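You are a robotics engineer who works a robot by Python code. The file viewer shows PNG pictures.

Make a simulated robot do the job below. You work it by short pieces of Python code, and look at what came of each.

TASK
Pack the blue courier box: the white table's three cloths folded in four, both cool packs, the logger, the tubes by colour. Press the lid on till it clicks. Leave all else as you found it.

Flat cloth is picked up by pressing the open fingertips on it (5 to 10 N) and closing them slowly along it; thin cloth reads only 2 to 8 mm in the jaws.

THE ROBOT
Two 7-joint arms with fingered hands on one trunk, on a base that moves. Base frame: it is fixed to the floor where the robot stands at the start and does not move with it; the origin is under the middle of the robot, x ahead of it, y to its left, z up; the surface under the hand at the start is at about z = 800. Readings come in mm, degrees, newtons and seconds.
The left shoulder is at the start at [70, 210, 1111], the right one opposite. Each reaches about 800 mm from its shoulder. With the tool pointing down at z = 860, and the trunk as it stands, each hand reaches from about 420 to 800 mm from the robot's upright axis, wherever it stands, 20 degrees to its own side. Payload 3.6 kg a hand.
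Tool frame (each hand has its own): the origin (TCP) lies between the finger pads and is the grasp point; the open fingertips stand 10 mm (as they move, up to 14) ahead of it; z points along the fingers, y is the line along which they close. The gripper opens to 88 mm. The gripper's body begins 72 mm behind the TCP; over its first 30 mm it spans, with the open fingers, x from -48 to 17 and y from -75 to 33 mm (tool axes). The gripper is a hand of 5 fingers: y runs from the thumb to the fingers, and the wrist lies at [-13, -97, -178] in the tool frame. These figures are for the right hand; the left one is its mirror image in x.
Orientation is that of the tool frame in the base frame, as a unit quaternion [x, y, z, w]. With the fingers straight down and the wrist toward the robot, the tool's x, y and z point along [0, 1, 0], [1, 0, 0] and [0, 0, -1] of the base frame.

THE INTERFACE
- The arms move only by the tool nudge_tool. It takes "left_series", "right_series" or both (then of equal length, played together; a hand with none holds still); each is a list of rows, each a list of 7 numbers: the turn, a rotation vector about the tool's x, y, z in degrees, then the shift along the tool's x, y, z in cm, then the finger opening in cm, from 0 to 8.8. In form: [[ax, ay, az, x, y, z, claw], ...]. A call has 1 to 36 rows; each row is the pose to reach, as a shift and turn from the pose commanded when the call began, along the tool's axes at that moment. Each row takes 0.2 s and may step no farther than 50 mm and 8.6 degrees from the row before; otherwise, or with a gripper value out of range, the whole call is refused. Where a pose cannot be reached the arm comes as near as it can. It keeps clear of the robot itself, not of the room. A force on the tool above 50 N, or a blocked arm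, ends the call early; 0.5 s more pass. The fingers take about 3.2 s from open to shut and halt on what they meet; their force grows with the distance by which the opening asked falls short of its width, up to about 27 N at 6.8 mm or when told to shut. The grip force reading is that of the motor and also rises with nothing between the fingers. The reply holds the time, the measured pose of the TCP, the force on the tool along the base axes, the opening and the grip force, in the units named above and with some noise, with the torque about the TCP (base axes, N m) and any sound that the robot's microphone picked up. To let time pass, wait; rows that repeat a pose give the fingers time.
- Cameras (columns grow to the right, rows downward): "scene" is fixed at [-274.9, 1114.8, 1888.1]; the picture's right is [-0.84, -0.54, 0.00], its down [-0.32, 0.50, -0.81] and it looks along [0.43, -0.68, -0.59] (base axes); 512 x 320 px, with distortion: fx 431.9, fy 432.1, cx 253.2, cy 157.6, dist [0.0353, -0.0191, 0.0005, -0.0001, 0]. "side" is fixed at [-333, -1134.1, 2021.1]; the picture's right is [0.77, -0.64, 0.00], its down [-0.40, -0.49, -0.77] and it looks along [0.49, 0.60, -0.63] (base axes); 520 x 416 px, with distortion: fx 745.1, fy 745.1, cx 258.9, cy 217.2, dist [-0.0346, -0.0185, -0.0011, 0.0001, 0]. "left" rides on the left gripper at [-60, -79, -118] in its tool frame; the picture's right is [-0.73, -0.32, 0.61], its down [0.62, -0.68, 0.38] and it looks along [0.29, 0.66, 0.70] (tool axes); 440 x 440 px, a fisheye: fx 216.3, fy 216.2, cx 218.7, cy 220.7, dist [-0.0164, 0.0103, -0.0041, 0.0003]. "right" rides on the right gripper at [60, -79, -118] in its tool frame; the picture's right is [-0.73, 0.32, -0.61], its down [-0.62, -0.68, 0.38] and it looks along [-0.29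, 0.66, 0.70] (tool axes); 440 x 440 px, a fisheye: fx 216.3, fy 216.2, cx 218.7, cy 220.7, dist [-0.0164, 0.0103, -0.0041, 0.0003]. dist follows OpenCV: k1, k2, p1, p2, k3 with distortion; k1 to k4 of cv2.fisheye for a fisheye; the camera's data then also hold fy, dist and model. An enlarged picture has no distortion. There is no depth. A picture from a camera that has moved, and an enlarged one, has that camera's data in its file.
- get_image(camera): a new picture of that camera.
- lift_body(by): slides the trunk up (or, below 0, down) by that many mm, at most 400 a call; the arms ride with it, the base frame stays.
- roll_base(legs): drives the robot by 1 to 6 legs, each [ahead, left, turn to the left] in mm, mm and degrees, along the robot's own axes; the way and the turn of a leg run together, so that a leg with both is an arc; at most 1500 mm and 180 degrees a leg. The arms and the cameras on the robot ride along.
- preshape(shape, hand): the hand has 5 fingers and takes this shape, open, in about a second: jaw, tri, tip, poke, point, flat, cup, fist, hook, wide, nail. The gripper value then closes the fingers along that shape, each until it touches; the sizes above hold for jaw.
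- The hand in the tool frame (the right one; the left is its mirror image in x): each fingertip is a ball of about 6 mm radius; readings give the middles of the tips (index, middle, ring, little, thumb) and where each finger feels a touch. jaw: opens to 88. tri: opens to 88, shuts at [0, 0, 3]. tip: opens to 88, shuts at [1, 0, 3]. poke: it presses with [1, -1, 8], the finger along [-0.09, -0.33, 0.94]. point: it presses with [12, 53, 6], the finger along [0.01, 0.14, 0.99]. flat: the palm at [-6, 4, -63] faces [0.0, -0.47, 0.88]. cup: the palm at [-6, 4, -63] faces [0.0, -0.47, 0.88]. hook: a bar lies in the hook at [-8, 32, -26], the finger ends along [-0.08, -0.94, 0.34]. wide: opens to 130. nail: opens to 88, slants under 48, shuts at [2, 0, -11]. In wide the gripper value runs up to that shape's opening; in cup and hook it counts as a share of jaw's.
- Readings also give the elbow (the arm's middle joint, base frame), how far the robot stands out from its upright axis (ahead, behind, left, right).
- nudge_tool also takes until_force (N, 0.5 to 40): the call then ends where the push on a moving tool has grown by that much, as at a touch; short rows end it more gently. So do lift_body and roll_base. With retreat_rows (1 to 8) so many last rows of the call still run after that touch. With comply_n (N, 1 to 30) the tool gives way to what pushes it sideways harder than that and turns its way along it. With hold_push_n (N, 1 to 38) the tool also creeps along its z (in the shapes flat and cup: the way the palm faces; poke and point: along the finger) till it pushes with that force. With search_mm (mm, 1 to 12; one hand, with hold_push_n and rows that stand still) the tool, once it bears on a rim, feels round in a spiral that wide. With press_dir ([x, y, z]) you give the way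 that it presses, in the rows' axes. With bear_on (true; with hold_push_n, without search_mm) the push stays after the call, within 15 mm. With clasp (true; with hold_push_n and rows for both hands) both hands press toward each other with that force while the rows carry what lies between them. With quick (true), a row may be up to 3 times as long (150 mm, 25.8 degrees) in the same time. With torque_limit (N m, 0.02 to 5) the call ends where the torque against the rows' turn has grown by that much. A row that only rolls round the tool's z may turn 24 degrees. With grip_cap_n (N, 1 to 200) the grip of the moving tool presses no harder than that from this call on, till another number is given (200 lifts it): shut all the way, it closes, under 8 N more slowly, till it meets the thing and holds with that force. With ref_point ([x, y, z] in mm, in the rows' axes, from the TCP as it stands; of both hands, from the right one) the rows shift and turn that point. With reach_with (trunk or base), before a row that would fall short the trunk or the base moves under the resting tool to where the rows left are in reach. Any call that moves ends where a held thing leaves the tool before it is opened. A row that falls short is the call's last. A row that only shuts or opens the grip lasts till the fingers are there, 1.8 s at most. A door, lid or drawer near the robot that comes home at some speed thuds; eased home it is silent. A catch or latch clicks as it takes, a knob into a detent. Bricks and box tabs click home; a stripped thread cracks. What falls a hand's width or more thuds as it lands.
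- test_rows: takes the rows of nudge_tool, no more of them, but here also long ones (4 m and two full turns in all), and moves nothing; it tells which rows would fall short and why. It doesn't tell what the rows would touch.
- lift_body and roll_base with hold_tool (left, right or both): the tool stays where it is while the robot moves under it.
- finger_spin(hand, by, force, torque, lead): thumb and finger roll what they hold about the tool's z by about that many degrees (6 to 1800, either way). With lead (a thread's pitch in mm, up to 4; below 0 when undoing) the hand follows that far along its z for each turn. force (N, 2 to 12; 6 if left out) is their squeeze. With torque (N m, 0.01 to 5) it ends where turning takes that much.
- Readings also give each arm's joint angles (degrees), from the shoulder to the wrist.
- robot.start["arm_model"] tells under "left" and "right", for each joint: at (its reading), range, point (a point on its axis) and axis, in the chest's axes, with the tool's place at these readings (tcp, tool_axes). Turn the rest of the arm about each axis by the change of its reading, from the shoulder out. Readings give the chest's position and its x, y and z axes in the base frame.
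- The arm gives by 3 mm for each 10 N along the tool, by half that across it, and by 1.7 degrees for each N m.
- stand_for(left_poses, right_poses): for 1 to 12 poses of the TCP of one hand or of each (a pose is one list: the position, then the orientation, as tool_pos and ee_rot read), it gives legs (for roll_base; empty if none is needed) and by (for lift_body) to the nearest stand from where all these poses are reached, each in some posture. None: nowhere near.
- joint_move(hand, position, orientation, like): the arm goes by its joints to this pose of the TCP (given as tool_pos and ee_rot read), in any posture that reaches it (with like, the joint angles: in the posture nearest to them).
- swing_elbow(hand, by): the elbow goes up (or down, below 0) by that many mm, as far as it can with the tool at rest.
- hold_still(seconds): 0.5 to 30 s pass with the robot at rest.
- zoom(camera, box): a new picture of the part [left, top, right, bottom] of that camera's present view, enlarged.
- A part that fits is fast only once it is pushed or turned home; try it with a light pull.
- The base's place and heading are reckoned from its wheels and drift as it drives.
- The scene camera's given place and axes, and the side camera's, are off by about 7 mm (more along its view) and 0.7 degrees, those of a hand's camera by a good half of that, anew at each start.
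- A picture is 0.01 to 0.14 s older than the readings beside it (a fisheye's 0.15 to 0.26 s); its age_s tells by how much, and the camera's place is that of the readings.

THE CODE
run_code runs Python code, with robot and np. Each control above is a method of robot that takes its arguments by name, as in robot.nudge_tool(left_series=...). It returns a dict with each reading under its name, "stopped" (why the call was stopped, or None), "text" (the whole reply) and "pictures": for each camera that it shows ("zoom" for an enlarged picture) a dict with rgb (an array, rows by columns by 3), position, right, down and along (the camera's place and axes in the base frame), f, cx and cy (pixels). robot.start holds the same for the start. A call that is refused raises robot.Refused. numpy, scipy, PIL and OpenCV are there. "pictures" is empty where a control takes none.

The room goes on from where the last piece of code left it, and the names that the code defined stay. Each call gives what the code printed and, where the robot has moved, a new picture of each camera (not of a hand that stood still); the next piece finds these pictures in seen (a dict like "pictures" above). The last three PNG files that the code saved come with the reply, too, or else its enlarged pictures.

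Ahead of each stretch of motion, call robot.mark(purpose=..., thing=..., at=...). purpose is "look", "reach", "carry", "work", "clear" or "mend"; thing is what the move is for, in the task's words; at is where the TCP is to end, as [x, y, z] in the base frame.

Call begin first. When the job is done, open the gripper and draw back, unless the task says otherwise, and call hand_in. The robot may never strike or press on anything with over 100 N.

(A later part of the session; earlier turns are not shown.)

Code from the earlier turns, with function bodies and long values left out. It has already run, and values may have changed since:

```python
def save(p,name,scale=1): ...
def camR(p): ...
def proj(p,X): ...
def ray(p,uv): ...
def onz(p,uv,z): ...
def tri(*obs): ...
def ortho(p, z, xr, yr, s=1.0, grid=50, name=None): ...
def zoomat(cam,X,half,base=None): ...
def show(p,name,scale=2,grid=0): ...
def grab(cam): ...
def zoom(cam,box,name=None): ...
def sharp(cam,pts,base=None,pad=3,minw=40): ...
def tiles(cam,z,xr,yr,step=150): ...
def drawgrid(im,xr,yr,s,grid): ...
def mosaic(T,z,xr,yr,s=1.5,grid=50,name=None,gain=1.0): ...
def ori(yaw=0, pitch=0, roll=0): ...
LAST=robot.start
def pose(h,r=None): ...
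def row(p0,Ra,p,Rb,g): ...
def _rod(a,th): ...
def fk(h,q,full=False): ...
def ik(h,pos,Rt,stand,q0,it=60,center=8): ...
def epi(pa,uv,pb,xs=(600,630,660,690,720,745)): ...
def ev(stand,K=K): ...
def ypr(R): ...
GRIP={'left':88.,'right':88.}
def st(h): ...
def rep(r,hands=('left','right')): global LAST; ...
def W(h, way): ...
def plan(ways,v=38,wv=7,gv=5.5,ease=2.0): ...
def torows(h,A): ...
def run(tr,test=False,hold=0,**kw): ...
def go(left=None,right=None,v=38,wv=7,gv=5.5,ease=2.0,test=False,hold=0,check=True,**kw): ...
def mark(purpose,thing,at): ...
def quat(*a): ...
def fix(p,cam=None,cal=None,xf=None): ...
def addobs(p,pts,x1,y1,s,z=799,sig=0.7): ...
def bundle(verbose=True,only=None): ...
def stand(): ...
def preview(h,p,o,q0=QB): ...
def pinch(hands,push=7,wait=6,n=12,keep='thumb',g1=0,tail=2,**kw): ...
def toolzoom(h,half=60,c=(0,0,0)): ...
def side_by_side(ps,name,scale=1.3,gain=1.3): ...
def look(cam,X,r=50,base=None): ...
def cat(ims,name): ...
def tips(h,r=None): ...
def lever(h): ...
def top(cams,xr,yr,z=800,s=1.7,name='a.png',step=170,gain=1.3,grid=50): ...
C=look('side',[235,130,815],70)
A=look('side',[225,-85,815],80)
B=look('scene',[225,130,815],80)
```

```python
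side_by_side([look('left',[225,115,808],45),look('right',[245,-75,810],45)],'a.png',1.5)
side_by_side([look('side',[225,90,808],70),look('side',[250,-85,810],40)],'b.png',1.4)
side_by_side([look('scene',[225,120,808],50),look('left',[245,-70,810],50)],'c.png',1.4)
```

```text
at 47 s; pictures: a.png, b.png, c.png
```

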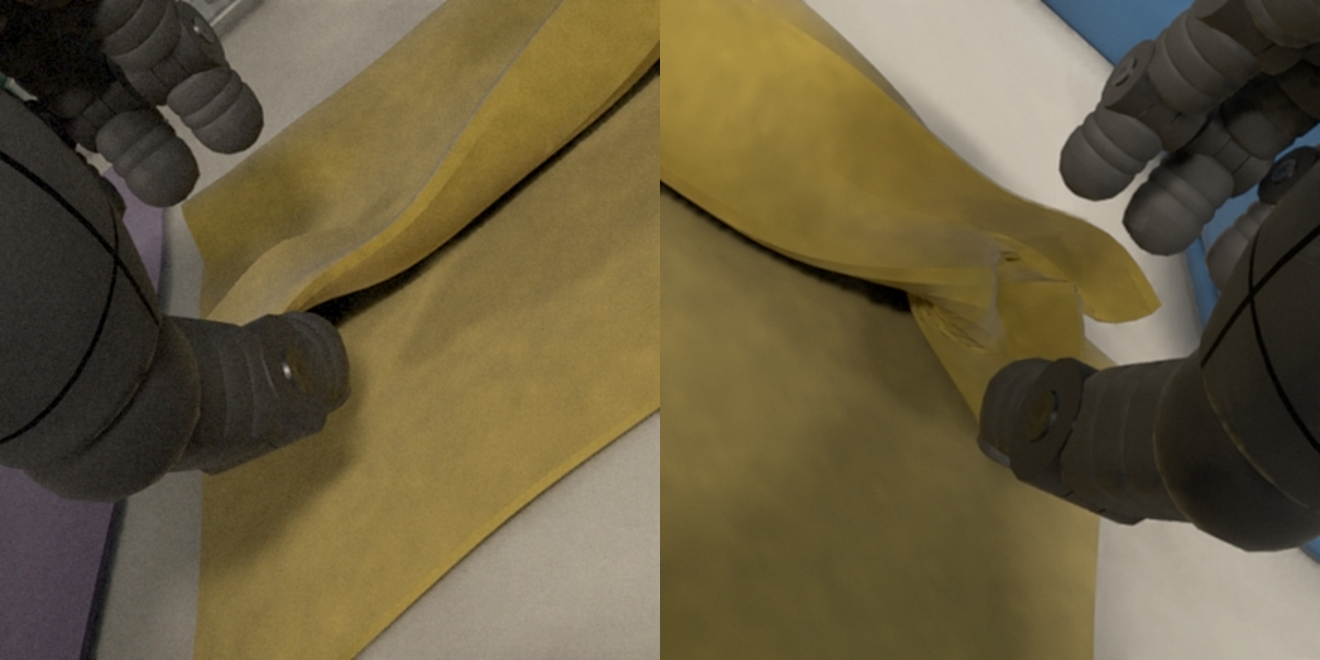

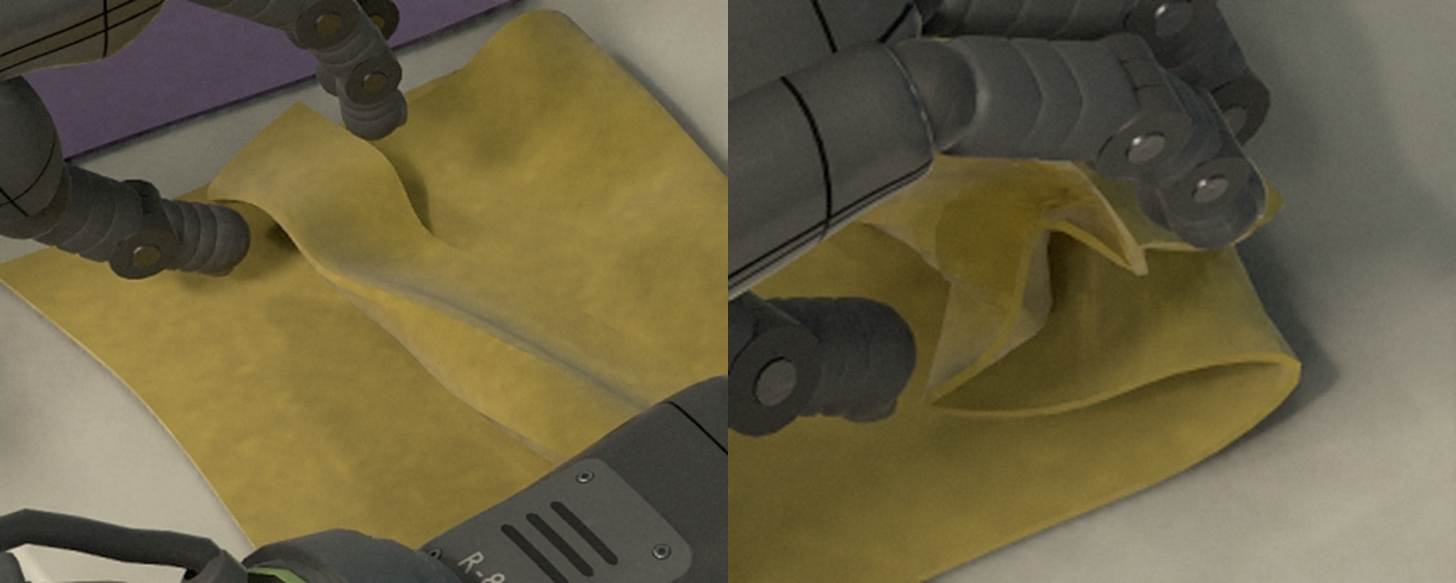

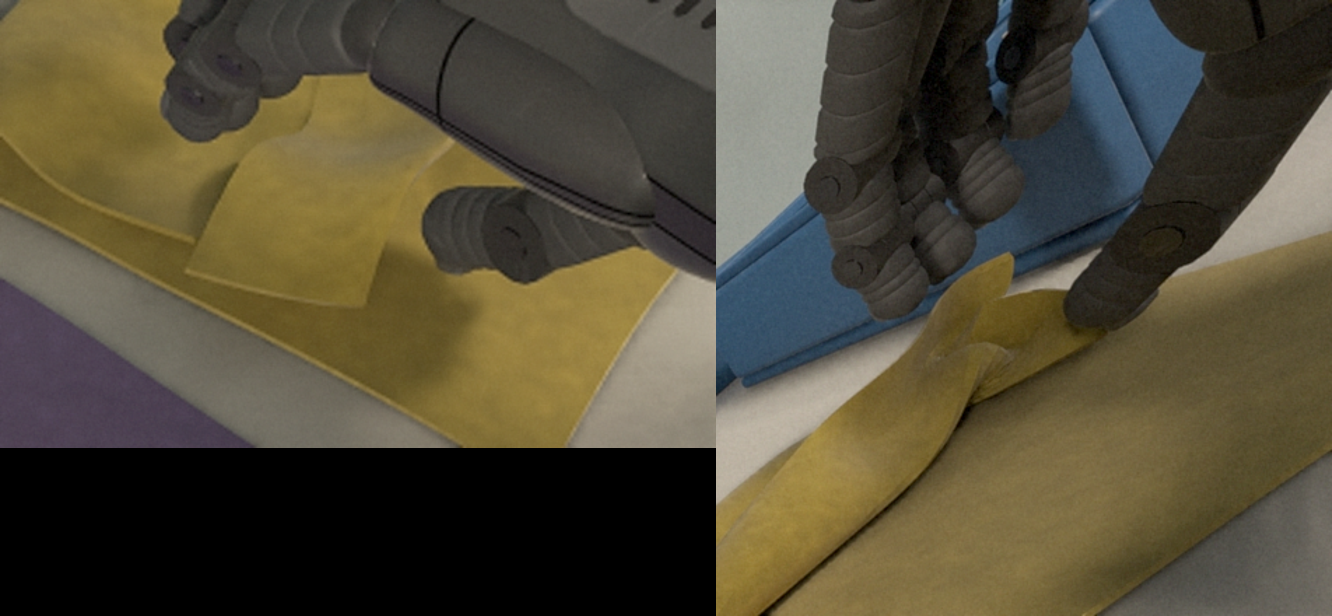

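```python
mark('mend','yellow cloth',[262,-70,850])
go(left=[[222,116,845,-9,24,0,24],[249,118,838,-6,0,0,14]],right=[[238,-75,848,1,24,0,24],[262,-70,850,3,0,0,24]],v=14,wv=6)
A=look('side',[255,-80,810],60); B=look('scene',[235,120,808],60); C=look('side',[235,100,808],60); D=look('right',[255,-80,810],60); E=look('left',[235,115,808],60)
side_by_side([A,D],'a.png',1.5); side_by_side([C,E],'b.png',1.5)
T=top(['side','left','right'],(130,350),(-130,170),s=1.6,name='c.png',z=803)
```

```text
t 49.1 stopped: None base [-127.5, 165.5, -0.0] chest 1341.9
  left [249.3 117.  838.2] ypr [-6.   0.2  0. ] F [-0.8, 0.3, -0.4] w 13.9 gf 0.0 q [12, 10, -64, 94, -18, -71, 64]
  right [261.5 -69.9 849.6] ypr [ 2.8  0.1 -0.2] F [0.2, 0.2, -0.5] w 24.3 gf 0.0 q [-4, 47, -38, 111, 3, -51, 54]
  > left joints allow a turn about the tool's z of: [190.0, -20.0]
  > right joints allow a turn about the tool's z of: [70.0, -50.0]
at 49 s; pictures: scene, right, left, side, a.png, b.png, c.png
```

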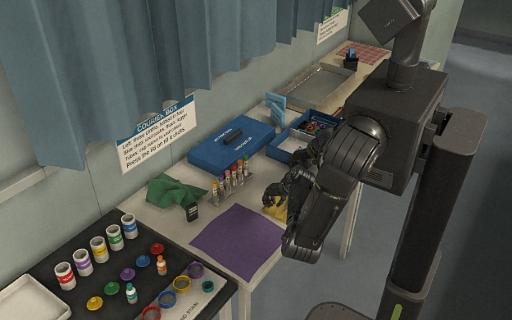

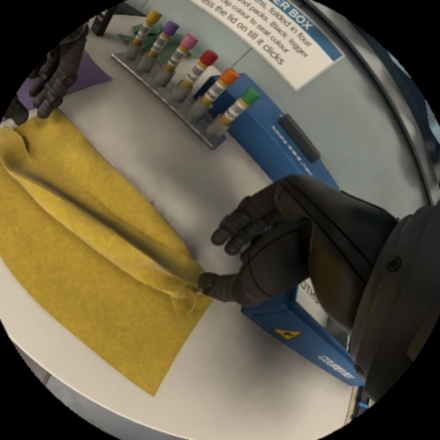

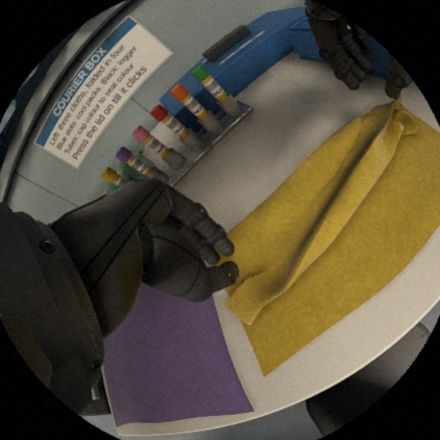

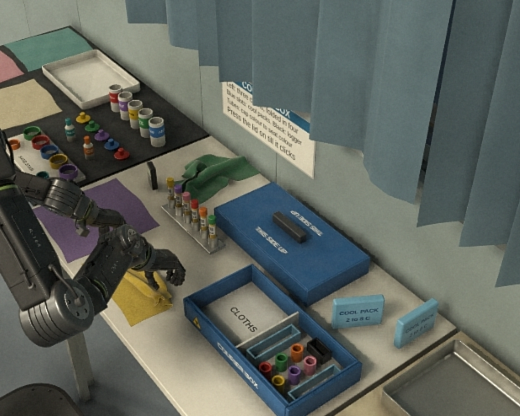

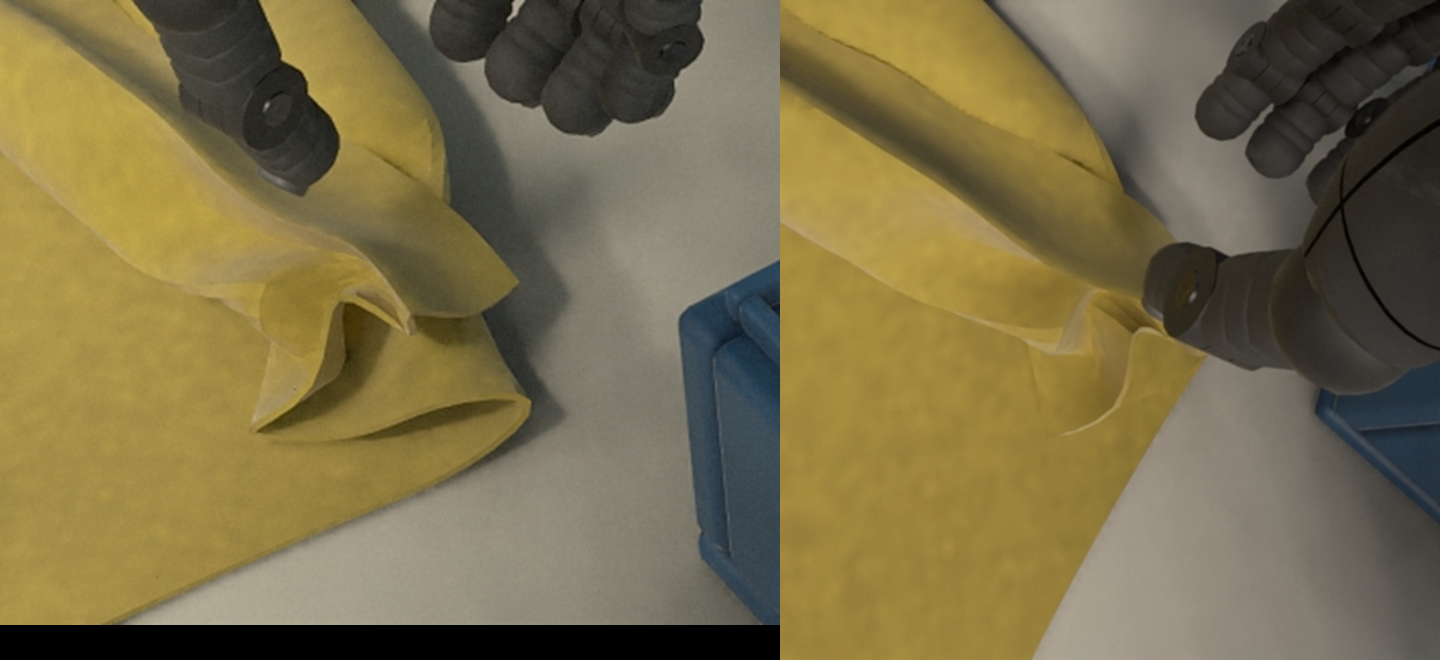

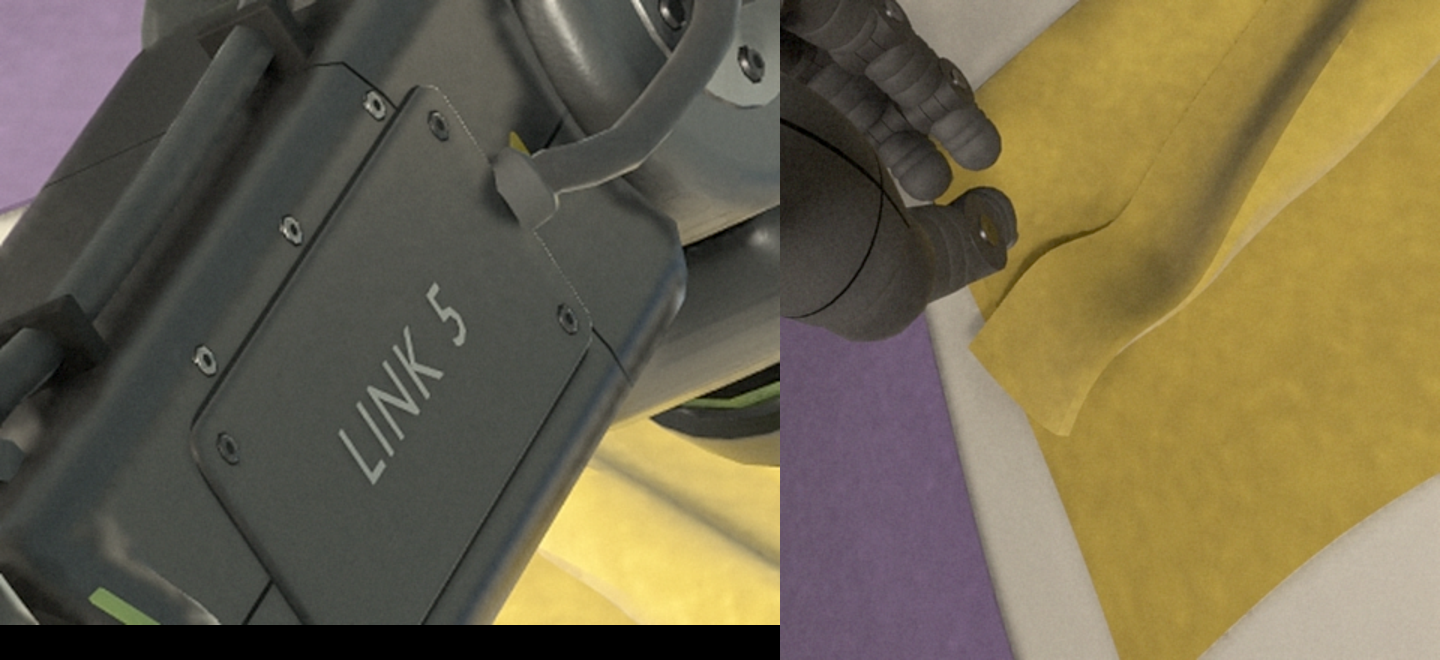

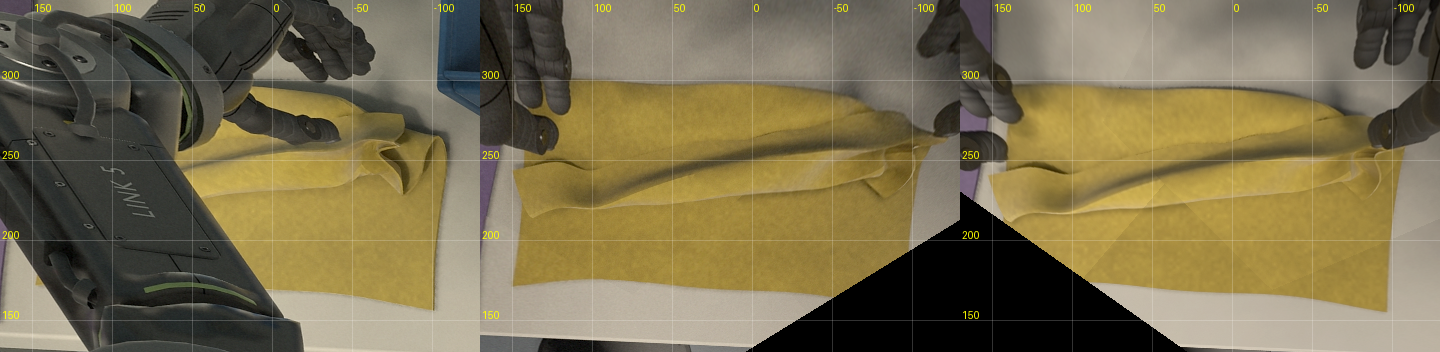

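```python
print(LAST['left_fingertips'])
def press(hs,push=8,n=6,dp=None):
    args={h+'_series':[[-(dp or {}).get(h,0)*min(1,(i+1)/2),0,0,0,0,0,GRIP[h]/10] for i in range(n)] for h in hs}
    r=rep(robot.nudge_tool(**args,hold_push_n=push,bear_on=True),hs)
    for h in hs: print(h,'lever',lever(h),'tips',tips(h)[[0,1,2,4]].tolist().__repr__() if 0 else tips(h)[[0,1,2,4]].round(1).tolist())
    return r
mark('mend','yellow cloth',[250,118,812])
go(left=[[250,118,815,-4,-1.5,0,14]],v=12)
press(['left'])
side_by_side([look('left',[240,115,808],45),look('right',[240,115,808],50)],'a.png',1.4)
```

```text
[[-5.5, 11.8, 2.7], [9.0, 13.1, 2.6], [22.6, 14.5, 0.7], [36.2, 16.7, -9.9], [-0.6, -11.2, 2.2]]
t 50.4 stopped: None base [-127.4, 165.5, -0.0] chest 1341.3
  left [250.4 118.4 814.7] ypr [-4.1 -1.7  0. ] F [-0.2, 0.2, 0.2] w 15.0 gf 0.0 q [12, 9, -65, 88, -17, -69, 66]
  > left joints allow a turn about the tool's z of: [80.0, -30.0]
t 52.3 stopped: None base [-127.5, 165.5, -0.0] chest 1341.3
  left [250.6 118.2 809.8] ypr [-4.1 -1.6 -0.1] F [0.0, -0.1, 6.2] w 11.6 gf 1.5 q [12, 8, -64, 87, -18, -68, 67]
  > left_mean force: [-0.24, 0.02, 5.85]
  > right_mean force: [0.11, 0.08, -0.15]
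  > left joints allow a turn about the tool's z of: [80.0, -30.0]
left lever 6.7 tips [[259.3, 112.3, 805.7], [260.9, 126.8, 807.0], [259.1, 141.1, 809.9], [241.7, 119.2, 809.3]]
at 52 s; pictures: scene, left, side, a.png
```

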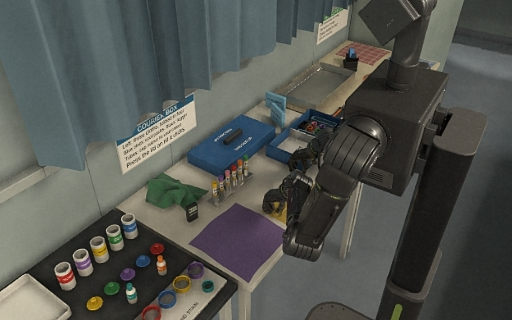

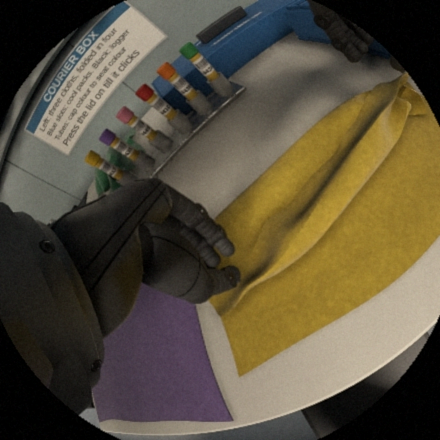

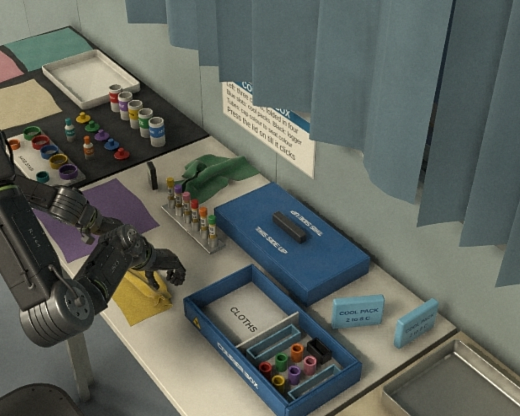

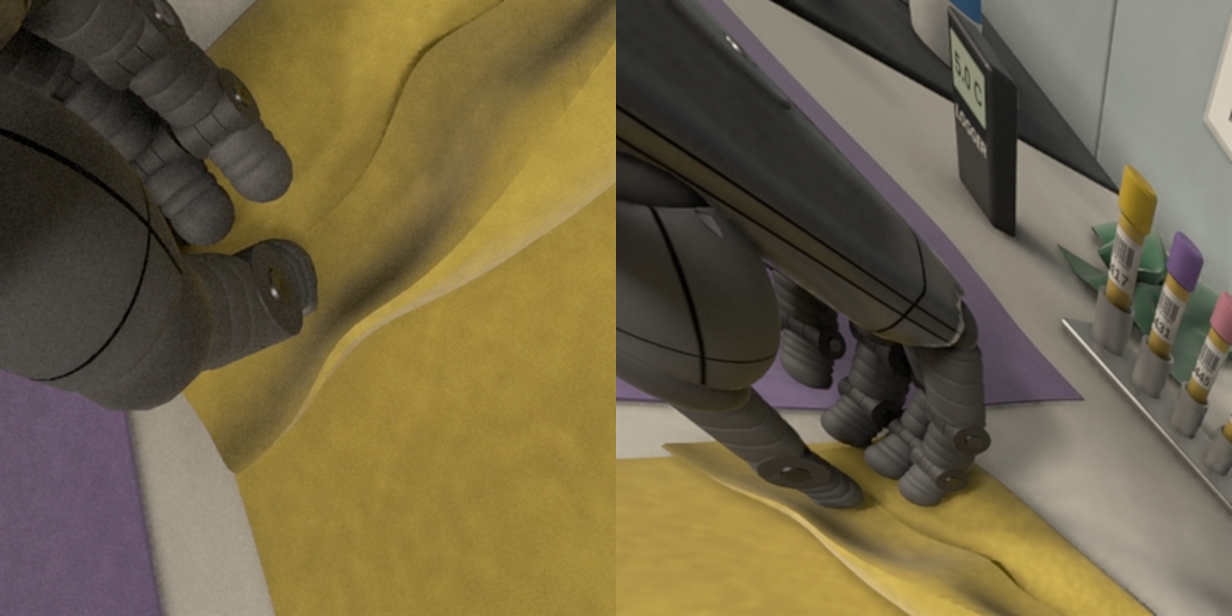

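```python
def iron(h,g0,g1,p_start,p_end,push=10,step=4.,lead=2):
    p0=st(h)[4]; n=int(np.ceil((g1-g0)/step)); rows=[]
    for i in range(lead): rows.append([-(p_start-p0),0,0,0,0,0,g0/10])
    for i in range(1,n+1):
        g=g0+(g1-g0)*i/n; pp=p_start+(p_end-p_start)*min(1,2*i/n)
        rows.append([-(pp-p0),0,0,0,-.5*(g-g0)/10,0,g/10])
    rows+=[rows[-1]]*1; GRIP[h]=g1
    r=rep(robot.nudge_tool(**{h+'_series':rows},hold_push_n=push),[h]); print('lever',lever(h),tips(h).round(1).tolist())
mark('mend','yellow cloth',[224,120,810])
iron('left',14,68,2.5,0.8)
side_by_side([look('left',[220,115,808],70),look('right',[220,100,808],80)],'a.png',1.4)
```

```text
t 56.4 stopped: None base [-127.5, 165.5, -0.0] chest 1341.4
  left [223.4 120.  809.3] ypr [-4.1  0.2  0.1] F [1.4, 0.0, 8.3] w 67.5 gf 0.2 q [8, 10, -66, 91, -23, -69, 69]
  > left joints allow a turn about the tool's z of: [80.0, -30.0]
lever -48.6 [[263.1, 112.8, 806.9], [263.6, 125.6, 806.4], [265.0, 140.0, 808.8], [267.4, 152.5, 822.1], [181.7, 123.1, 808.1]]
at 56 s; pictures: scene, left, side, a.png
```

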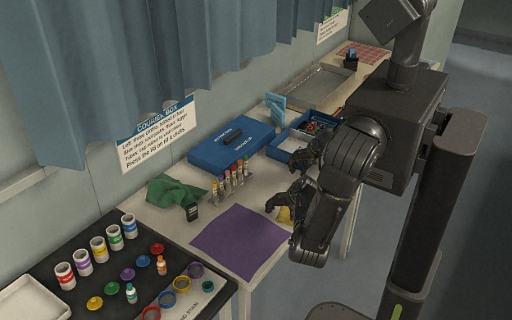

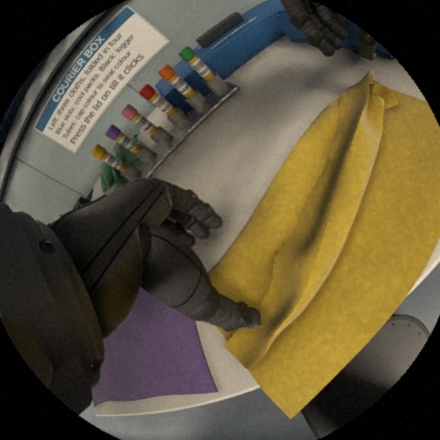

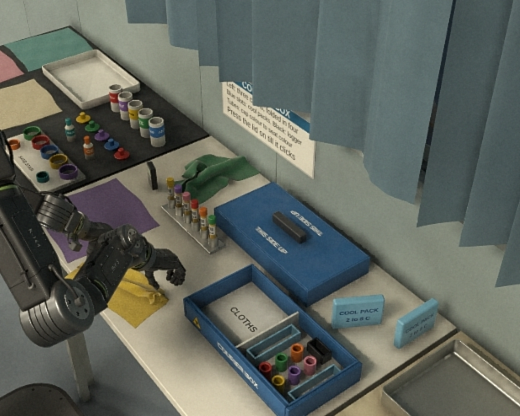

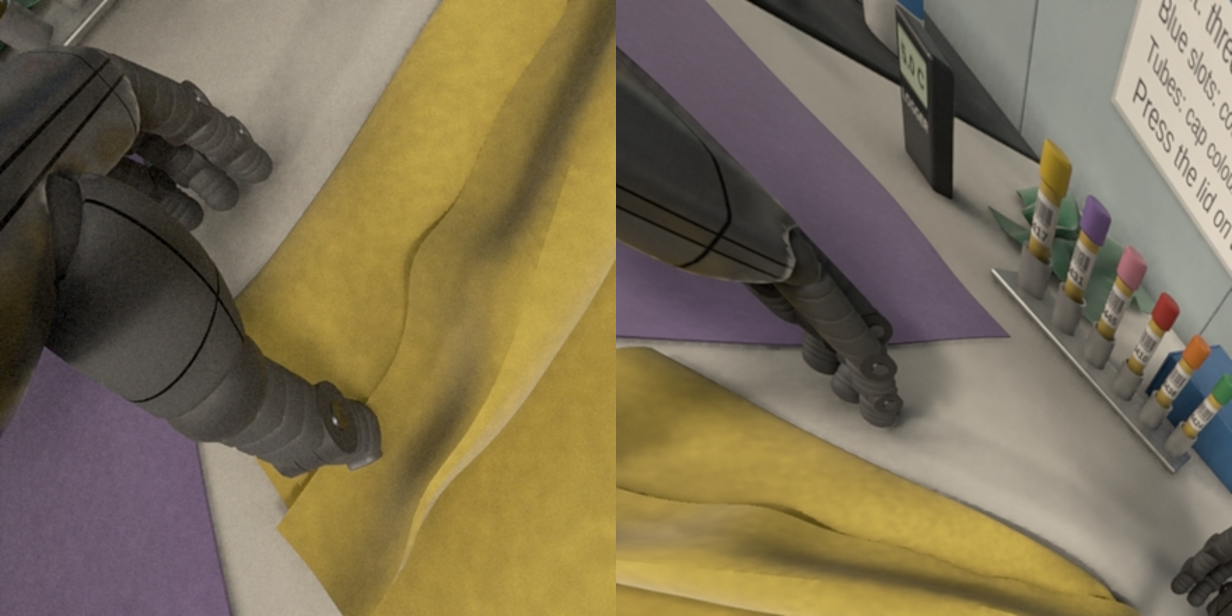

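```python
mark('mend','yellow cloth',[295,115,810])
rows=[[0,0,0,0,y,0,6.8] for y in (0.6,1.8,3.2,4.6,5.9,6.9,7.2)]
rep(robot.nudge_tool(left_series=rows,hold_push_n=5),['left'])
go(left=[[295,115,835,-5,0,0,60],[235,95,850,-8,0,0,34]],right=[[250,-70,852,3,0,0,32],[215,-68,850,3,0,0,42]],v=20)
T=top(['side','left','right'],(120,350),(-140,170),s=1.6,name='c.png',z=800)
```

```text
t 58.3 stopped: None base [-127.4, 165.5, -0.0] chest 1341.4
  left [293.9 115.  810.2] ypr [-4.1  0.4 -0.1] F [-1.7, -0.6, 5.7] w 68.2 gf 0.3 q [16, 6, -62, 80, -17, -64, 65]
  > left joints allow a turn about the tool's z of: [70.0, -30.0]
t 61.1 stopped: None base [-127.5, 165.5, -0.0] chest 1341.6
  left [235.8  95.7 848.7] ypr [-7.7  0.2  0.3] F [0.4, 0.3, 0.1] w 34.8 gf 0.0 q [11, 8, -66, 95, -19, -74, 62]
  right [215.3 -67.6 849.9] ypr [ 3.2 -0.1  0.2] F [0.2, 0.6, 0.1] w 41.2 gf 0.1 q [-13, 50, -36, 117, -3, -50, 58]
  > left joints allow a turn about the tool's z of: [190.0, -20.0]
  > right joints allow a turn about the tool's z of: [70.0, -50.0]
at 61 s; pictures: scene, right, left, side, c.png
```

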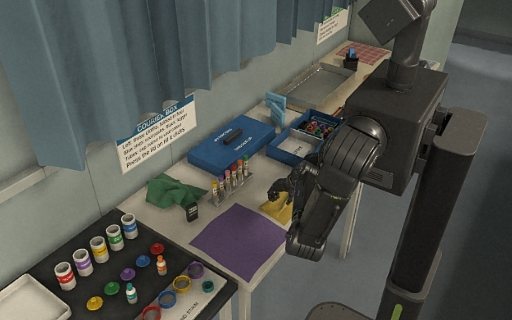

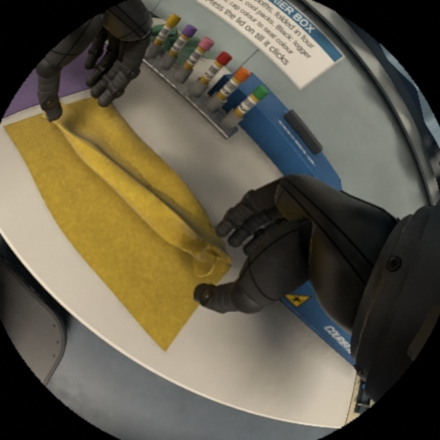

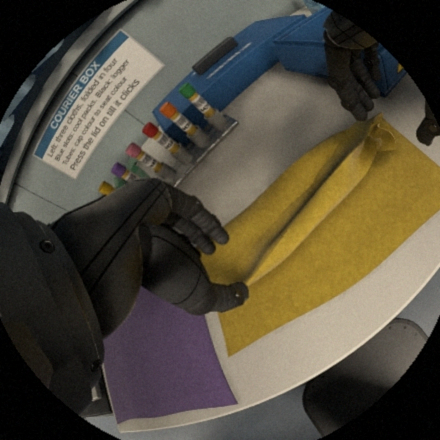

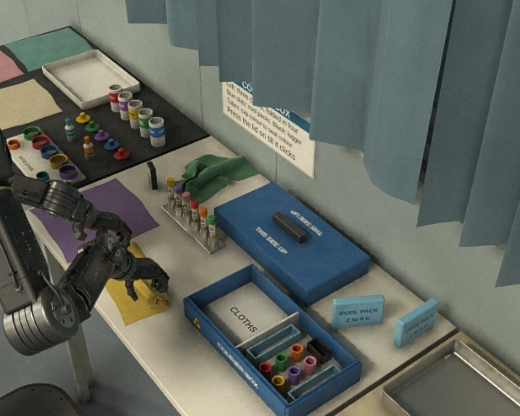

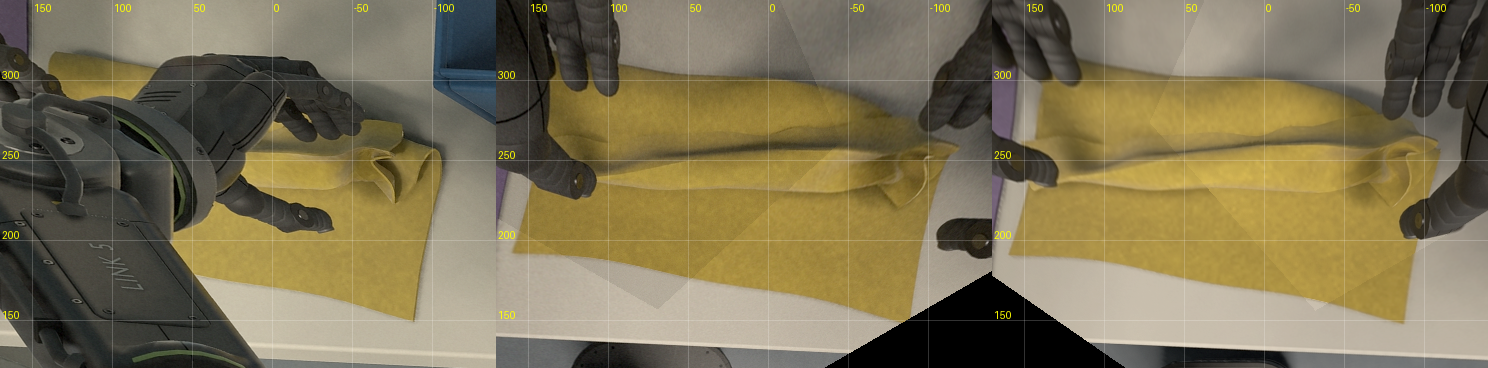

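```python
def balance(hs,push=8,tol=0.5,tries=3):
    press(hs,push,n=5)
    for k in range(tries):
        dp={}
        for h in hs:
            half=GRIP[h]/2+6; l=lever(h)/half
            if abs(l)>tol: dp[h]=float(np.clip(l,-1,1))*np.degrees(0.9/(2*half))
        if not dp: break
        print('tilt',dp); press(list(dp),push,n=4,dp=dp)
mark('mend','yellow cloth',[182,-63,810])
go(left=[[213,108,830,-15,0.3,0,29],[211,107,812,-15,0.3,0,28]],right=[[184,-63,830,-3,0.3,0,37],[182,-63,812,-3,0.3,0,36]],v=18)
balance(['left','right'])
side_by_side([look('left',[211,107,808],50),look('right',[182,-63,808],50)],'a.png',1.4)
```

```text
t 62.9 stopped: None base [-127.5, 165.5, -0.0] chest 1341.1
  left [211.  106.6 812.3] ypr [-15.1   0.5  -0.1] F [-0.4, 0.3, 0.9] w 27.2 gf 0.0 q [9, 12, -68, 93, -20, -64, 61]
  right [181.  -62.6 812.6] ypr [-3.2  0.2  0. ] F [0.0, 0.0, -0.4] w 37.4 gf 0.0 q [-19, 44, -36, 113, -15, -50, 66]
  > left joints allow a turn about the tool's z of: [80.0, -40.0]
  > right joints allow a turn about the tool's z of: [70.0, -60.0]
t 64.6 stopped: None base [-127.5, 165.5, -0.0] chest 1341.1
  left [210.8 106.6 809.5] ypr [-15.1   0.8  -0.1] F [-0.2, 0.0, 7.5] w 27.4 gf 0.0 q [9, 12, -68, 92, -20, -64, 62]
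  right [181.2 -62.5 809.9] ypr [-3.2  0.2  0. ] F [-0.8, -0.7, 8.1] w 35.3 gf 0.0 q [-19, 43, -36, 112, -16, -49, 66]
  > left_mean force: [-0.17, -0.13, 4.9]
  > right_mean force: [-0.14, -0.36, 6.51]
  > left joints allow a turn about the tool's z of: [80.0, -40.0]
  > right joints allow a turn about the tool's z of: [70.0, -60.0]
left lever 28.5 tips [[228.5, 96.9, 806.7], [232.1, 109.5, 807.9], [237.2, 123.1, 809.4], [190.5, 111.9, 806.5]]
right lever -0.6 tips [[203.8, -59.0, 806.0], [205.0, -72.8, 807.9], [204.0, -86.6, 810.5], [156.4, -60.5, 806.4]]
tilt {'left': np.float64(1.2891550390443522)}
t 65.7 stopped: None base [-127.5, 165.5, -0.0] chest 1341.2
  left [210.3 106.8 809.2] ypr [-15.1   1.7  -0. ] F [-0.1, 0.0, 9.0] w 29.1 gf 0.1 q [9, 12, -69, 92, -21, -63, 62]
  > left_mean force: [-0.31, 0.25, 8.35]
  > left_touch: [-, -, -, -, [-2.6, -23.9, 10.0]]
  > right_mean force: [-0.58, -0.63, 7.42]
  > left joints allow a turn about the tool's z of: [80.0, -40.0]
left lever -1.3 tips [[228.7, 96.4, 806.6], [231.7, 109.7, 807.9], [236.7, 123.3, 809.4], [190.6, 112.0, 807.1]]
at 66 s; pictures: scene, right, left, side, a.png
```

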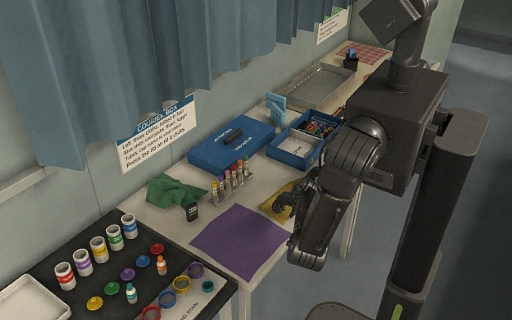

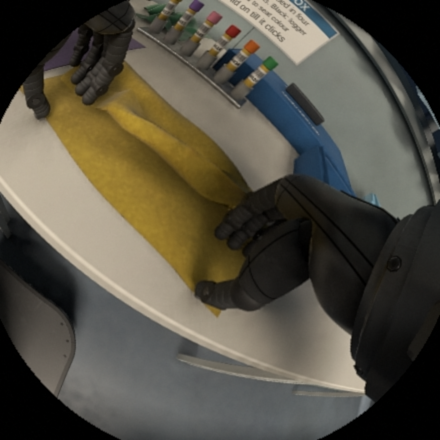

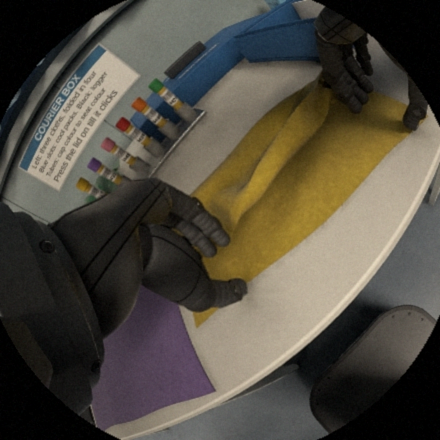

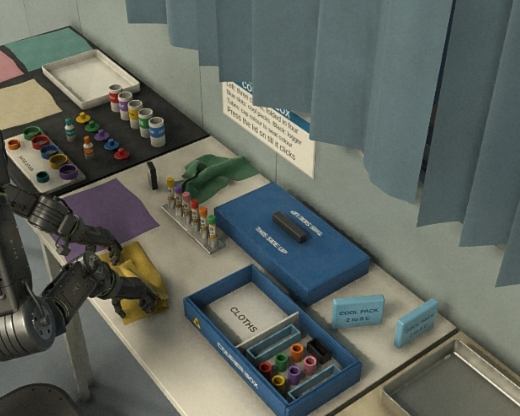

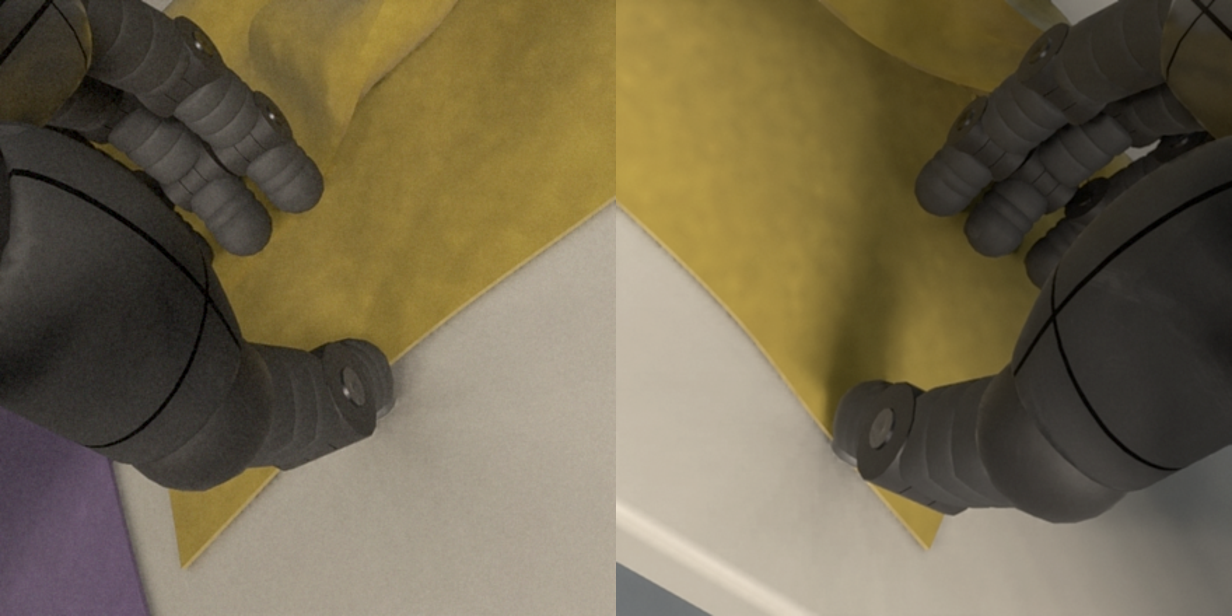

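```python
mark('mend','yellow cloth',[200,-64,810])
r=pinch(['left','right'],push=8,wait=0,n=11,keep='fingers',tail=1,grip_cap_n=12)
side_by_side([look('left',LAST['left_tool_pos'],50),look('right',LAST['right_tool_pos'],50)],'a.png',1.4)
side_by_side([look('right',LAST['left_tool_pos'],55),look('left',LAST['right_tool_pos'],55)],'b.png',1.4)
```

```text
t 68.8 stopped: None base [-127.4, 165.5, -0.0] chest 1341.2
  left [222.9 103.  808.3] ypr [-15.2   1.9  -0.2] F [-2.1, 0.6, 9.3] w 8.2 gf 12.2 q [10, 11, -68, 90, -20, -62, 62]
  right [198.  -62.7 808.8] ypr [-3.2  0.3  0. ] F [-1.4, 0.2, 8.9] w 8.6 gf 11.9 q [-16, 43, -37, 110, -13, -49, 64]
  > left joints allow a turn about the tool's z of: [70.0, -40.0]
  > right joints allow a turn about the tool's z of: [70.0, -60.0]
left [[-4.4, 9.1, 1.7], [9.1, 6.7, 2.1], [23.0, 6.7, 0.2], [36.0, 7.9, -9.8], [-0.5, -1.3, -1.4]]
right [[4.6, 7.3, 1.1], [-10.0, 7.6, 2.0], [-23.3, 4.7, 0.2], [-34.9, 7.1, -10.5], [1.2, -3.1, -0.1]]
at 69 s; pictures: scene, right, left, side, a.png, b.png
```

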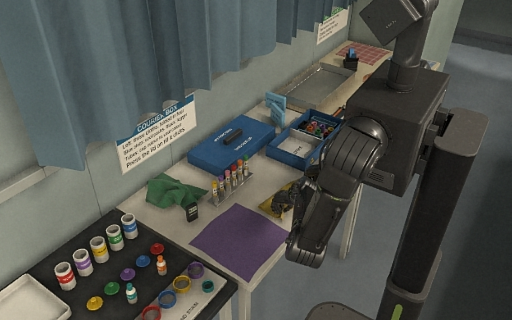

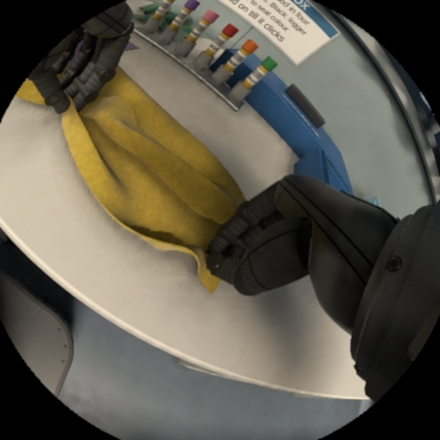

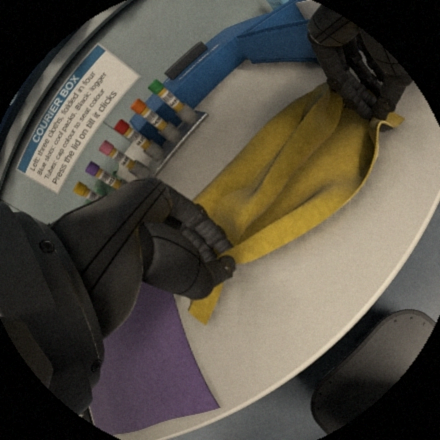

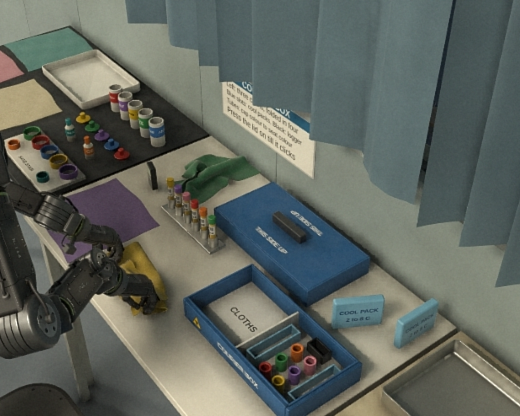

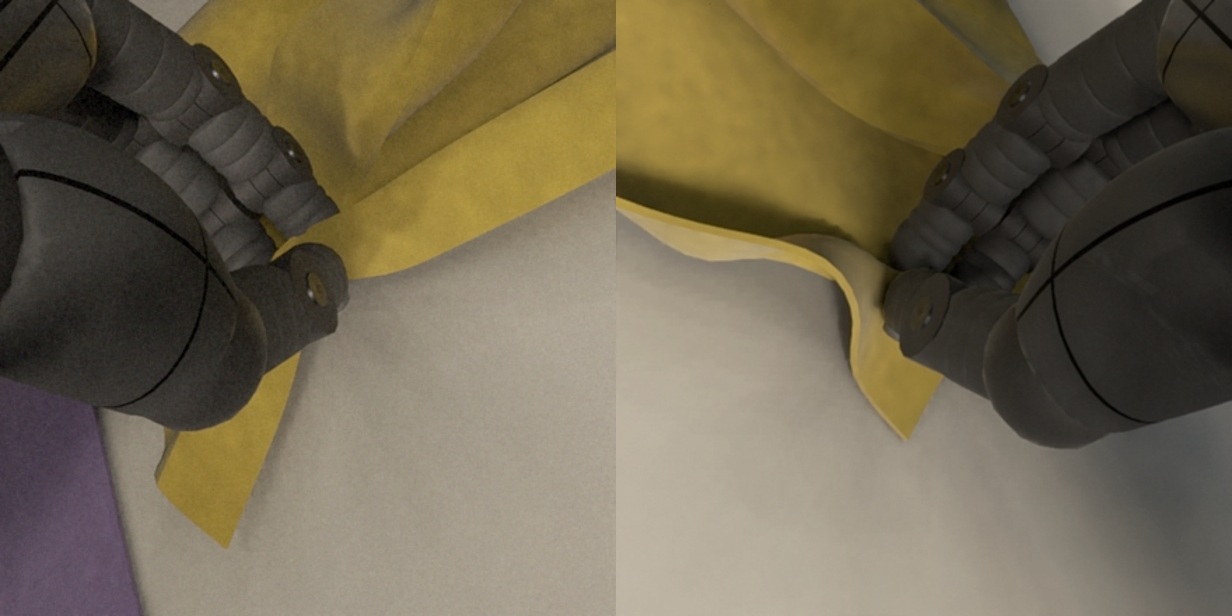

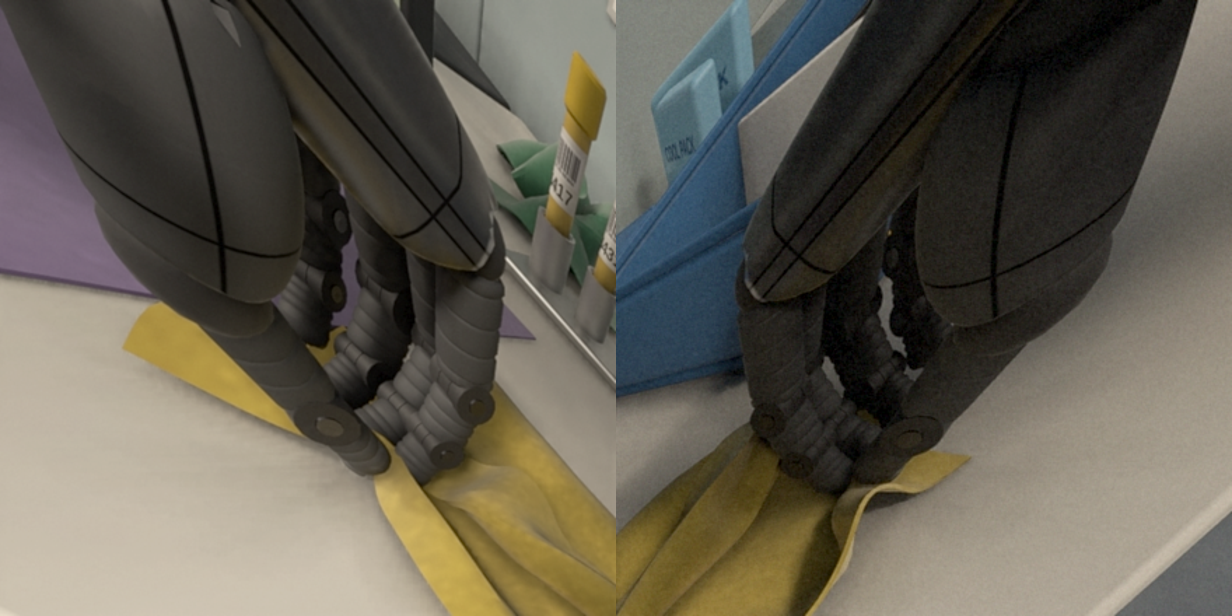

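```python
mark('mend','yellow cloth',[222,-65,865])
go(left=[[224,103,820,-15,3],[238,106,865,-14,10]],right=[[199,-63,820,-3,2],[222,-65,865,0,10]],v=14)
side_by_side([look('right',LAST['left_tool_pos'],75),look('left',LAST['right_tool_pos'],75)],'b.png',1.4)
```

```text
t 70.9 stopped: None base [-127.5, 165.5, -0.0] chest 1341.1
  left [240.  105.9 861.6] ypr [-13.8   9.7  -0.1] F [0.0, 0.0, 0.0] w 6.3 gf 11.6 q [9, 13, -67, 100, -27, -66, 62]
  right [223.4 -65.9 861.2] ypr [ 0.   9.6 -0.2] F [0.0, -0.1, -0.1] w 2.9 gf 11.9 q [-19, 46, -32, 118, -20, -47, 66]
  > left joints allow a turn about the tool's z of: [90.0, -40.0]
  > right joints allow a turn about the tool's z of: [80.0, -60.0]
at 71 s; pictures: scene, right, left, side, b.png
```

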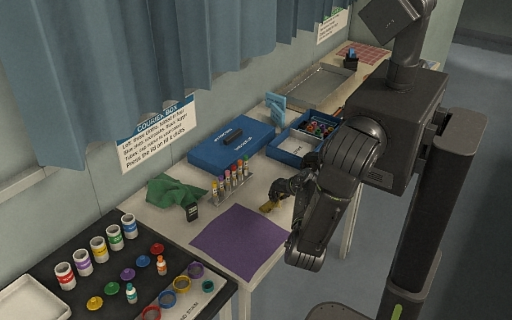

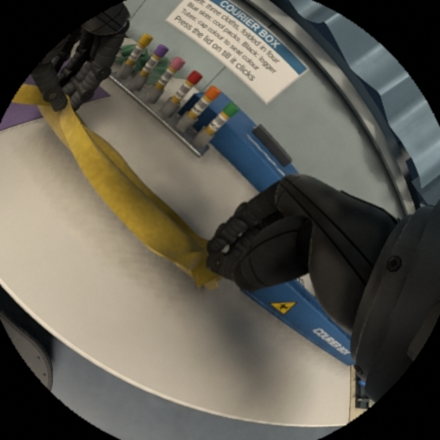

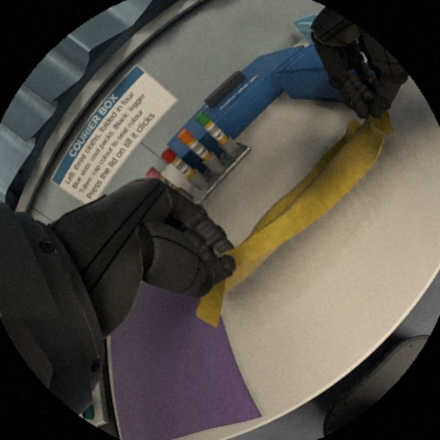

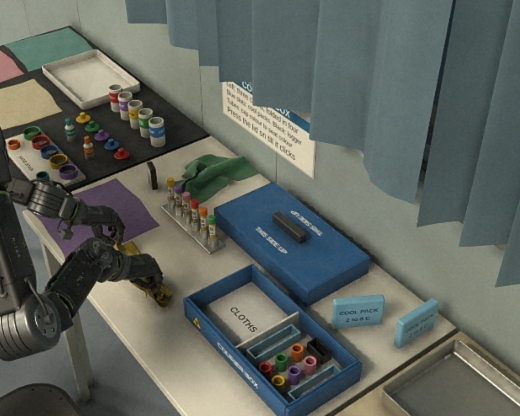

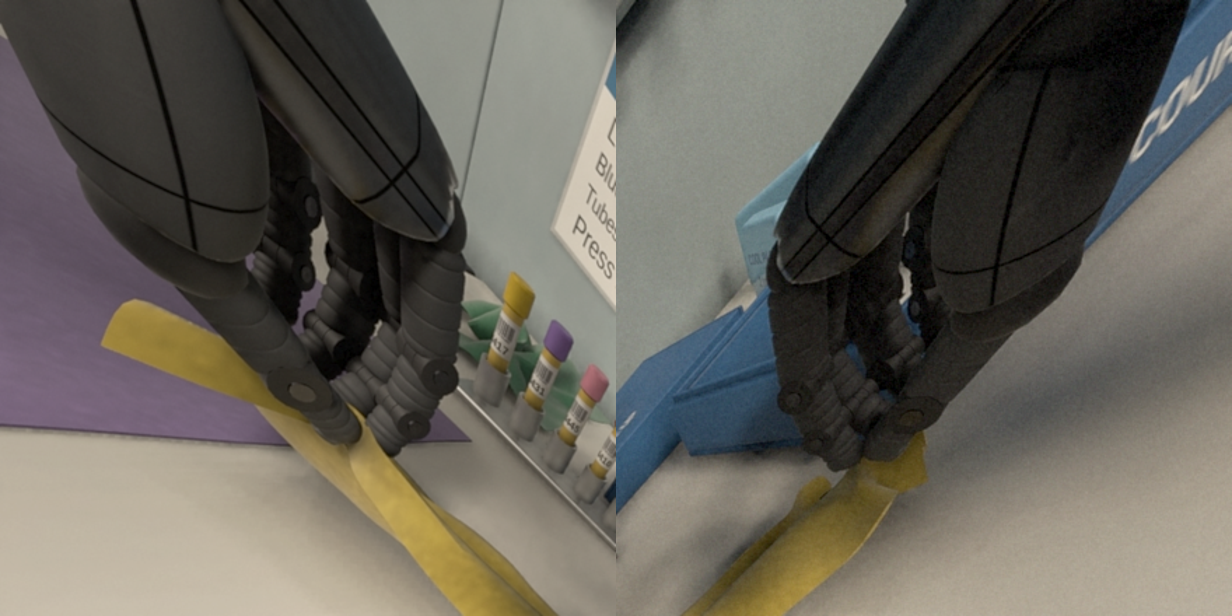

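```python
mark('mend','yellow cloth',[372,-72,1050])
go(left=[[275,104,960,-10,24],[380,101,1050,-8,34]],right=[[265,-69,960,2,24],[372,-72,1050,4,34]],v=26,wv=5)
side_by_side([look('side',[375,10,930],200),look('scene',[375,10,930],220)],'a.png',1.4)
side_by_side([look('left',[375,-30,880],150),look('right',[375,50,880],150)],'b.png',1.4)
```

```text
t 73.9 stopped: None base [-127.5, 165.5, -0.0] chest 1341.6
  left [ 379.4  100.8 1050.4] ypr [-8.1 34.2 -0.2] F [-0.5, 1.7, 0.5] w 6.1 gf 12.4 q [22, 8, -58, 108, -34, -69, 57]
  right [ 370.7  -72.4 1050.6] ypr [ 4.  34.3  0. ] F [0.5, -0.9, -0.6] w 2.9 gf 11.9 q [-1, 52, -26, 127, -13, -45, 63]
  > left joints allow a turn about the tool's z of: [260.0, -30.0]
  > right joints allow a turn about the tool's z of: [70.0, -50.0]
at 77 s; pictures: scene, right, left, side, a.png, b.png
```

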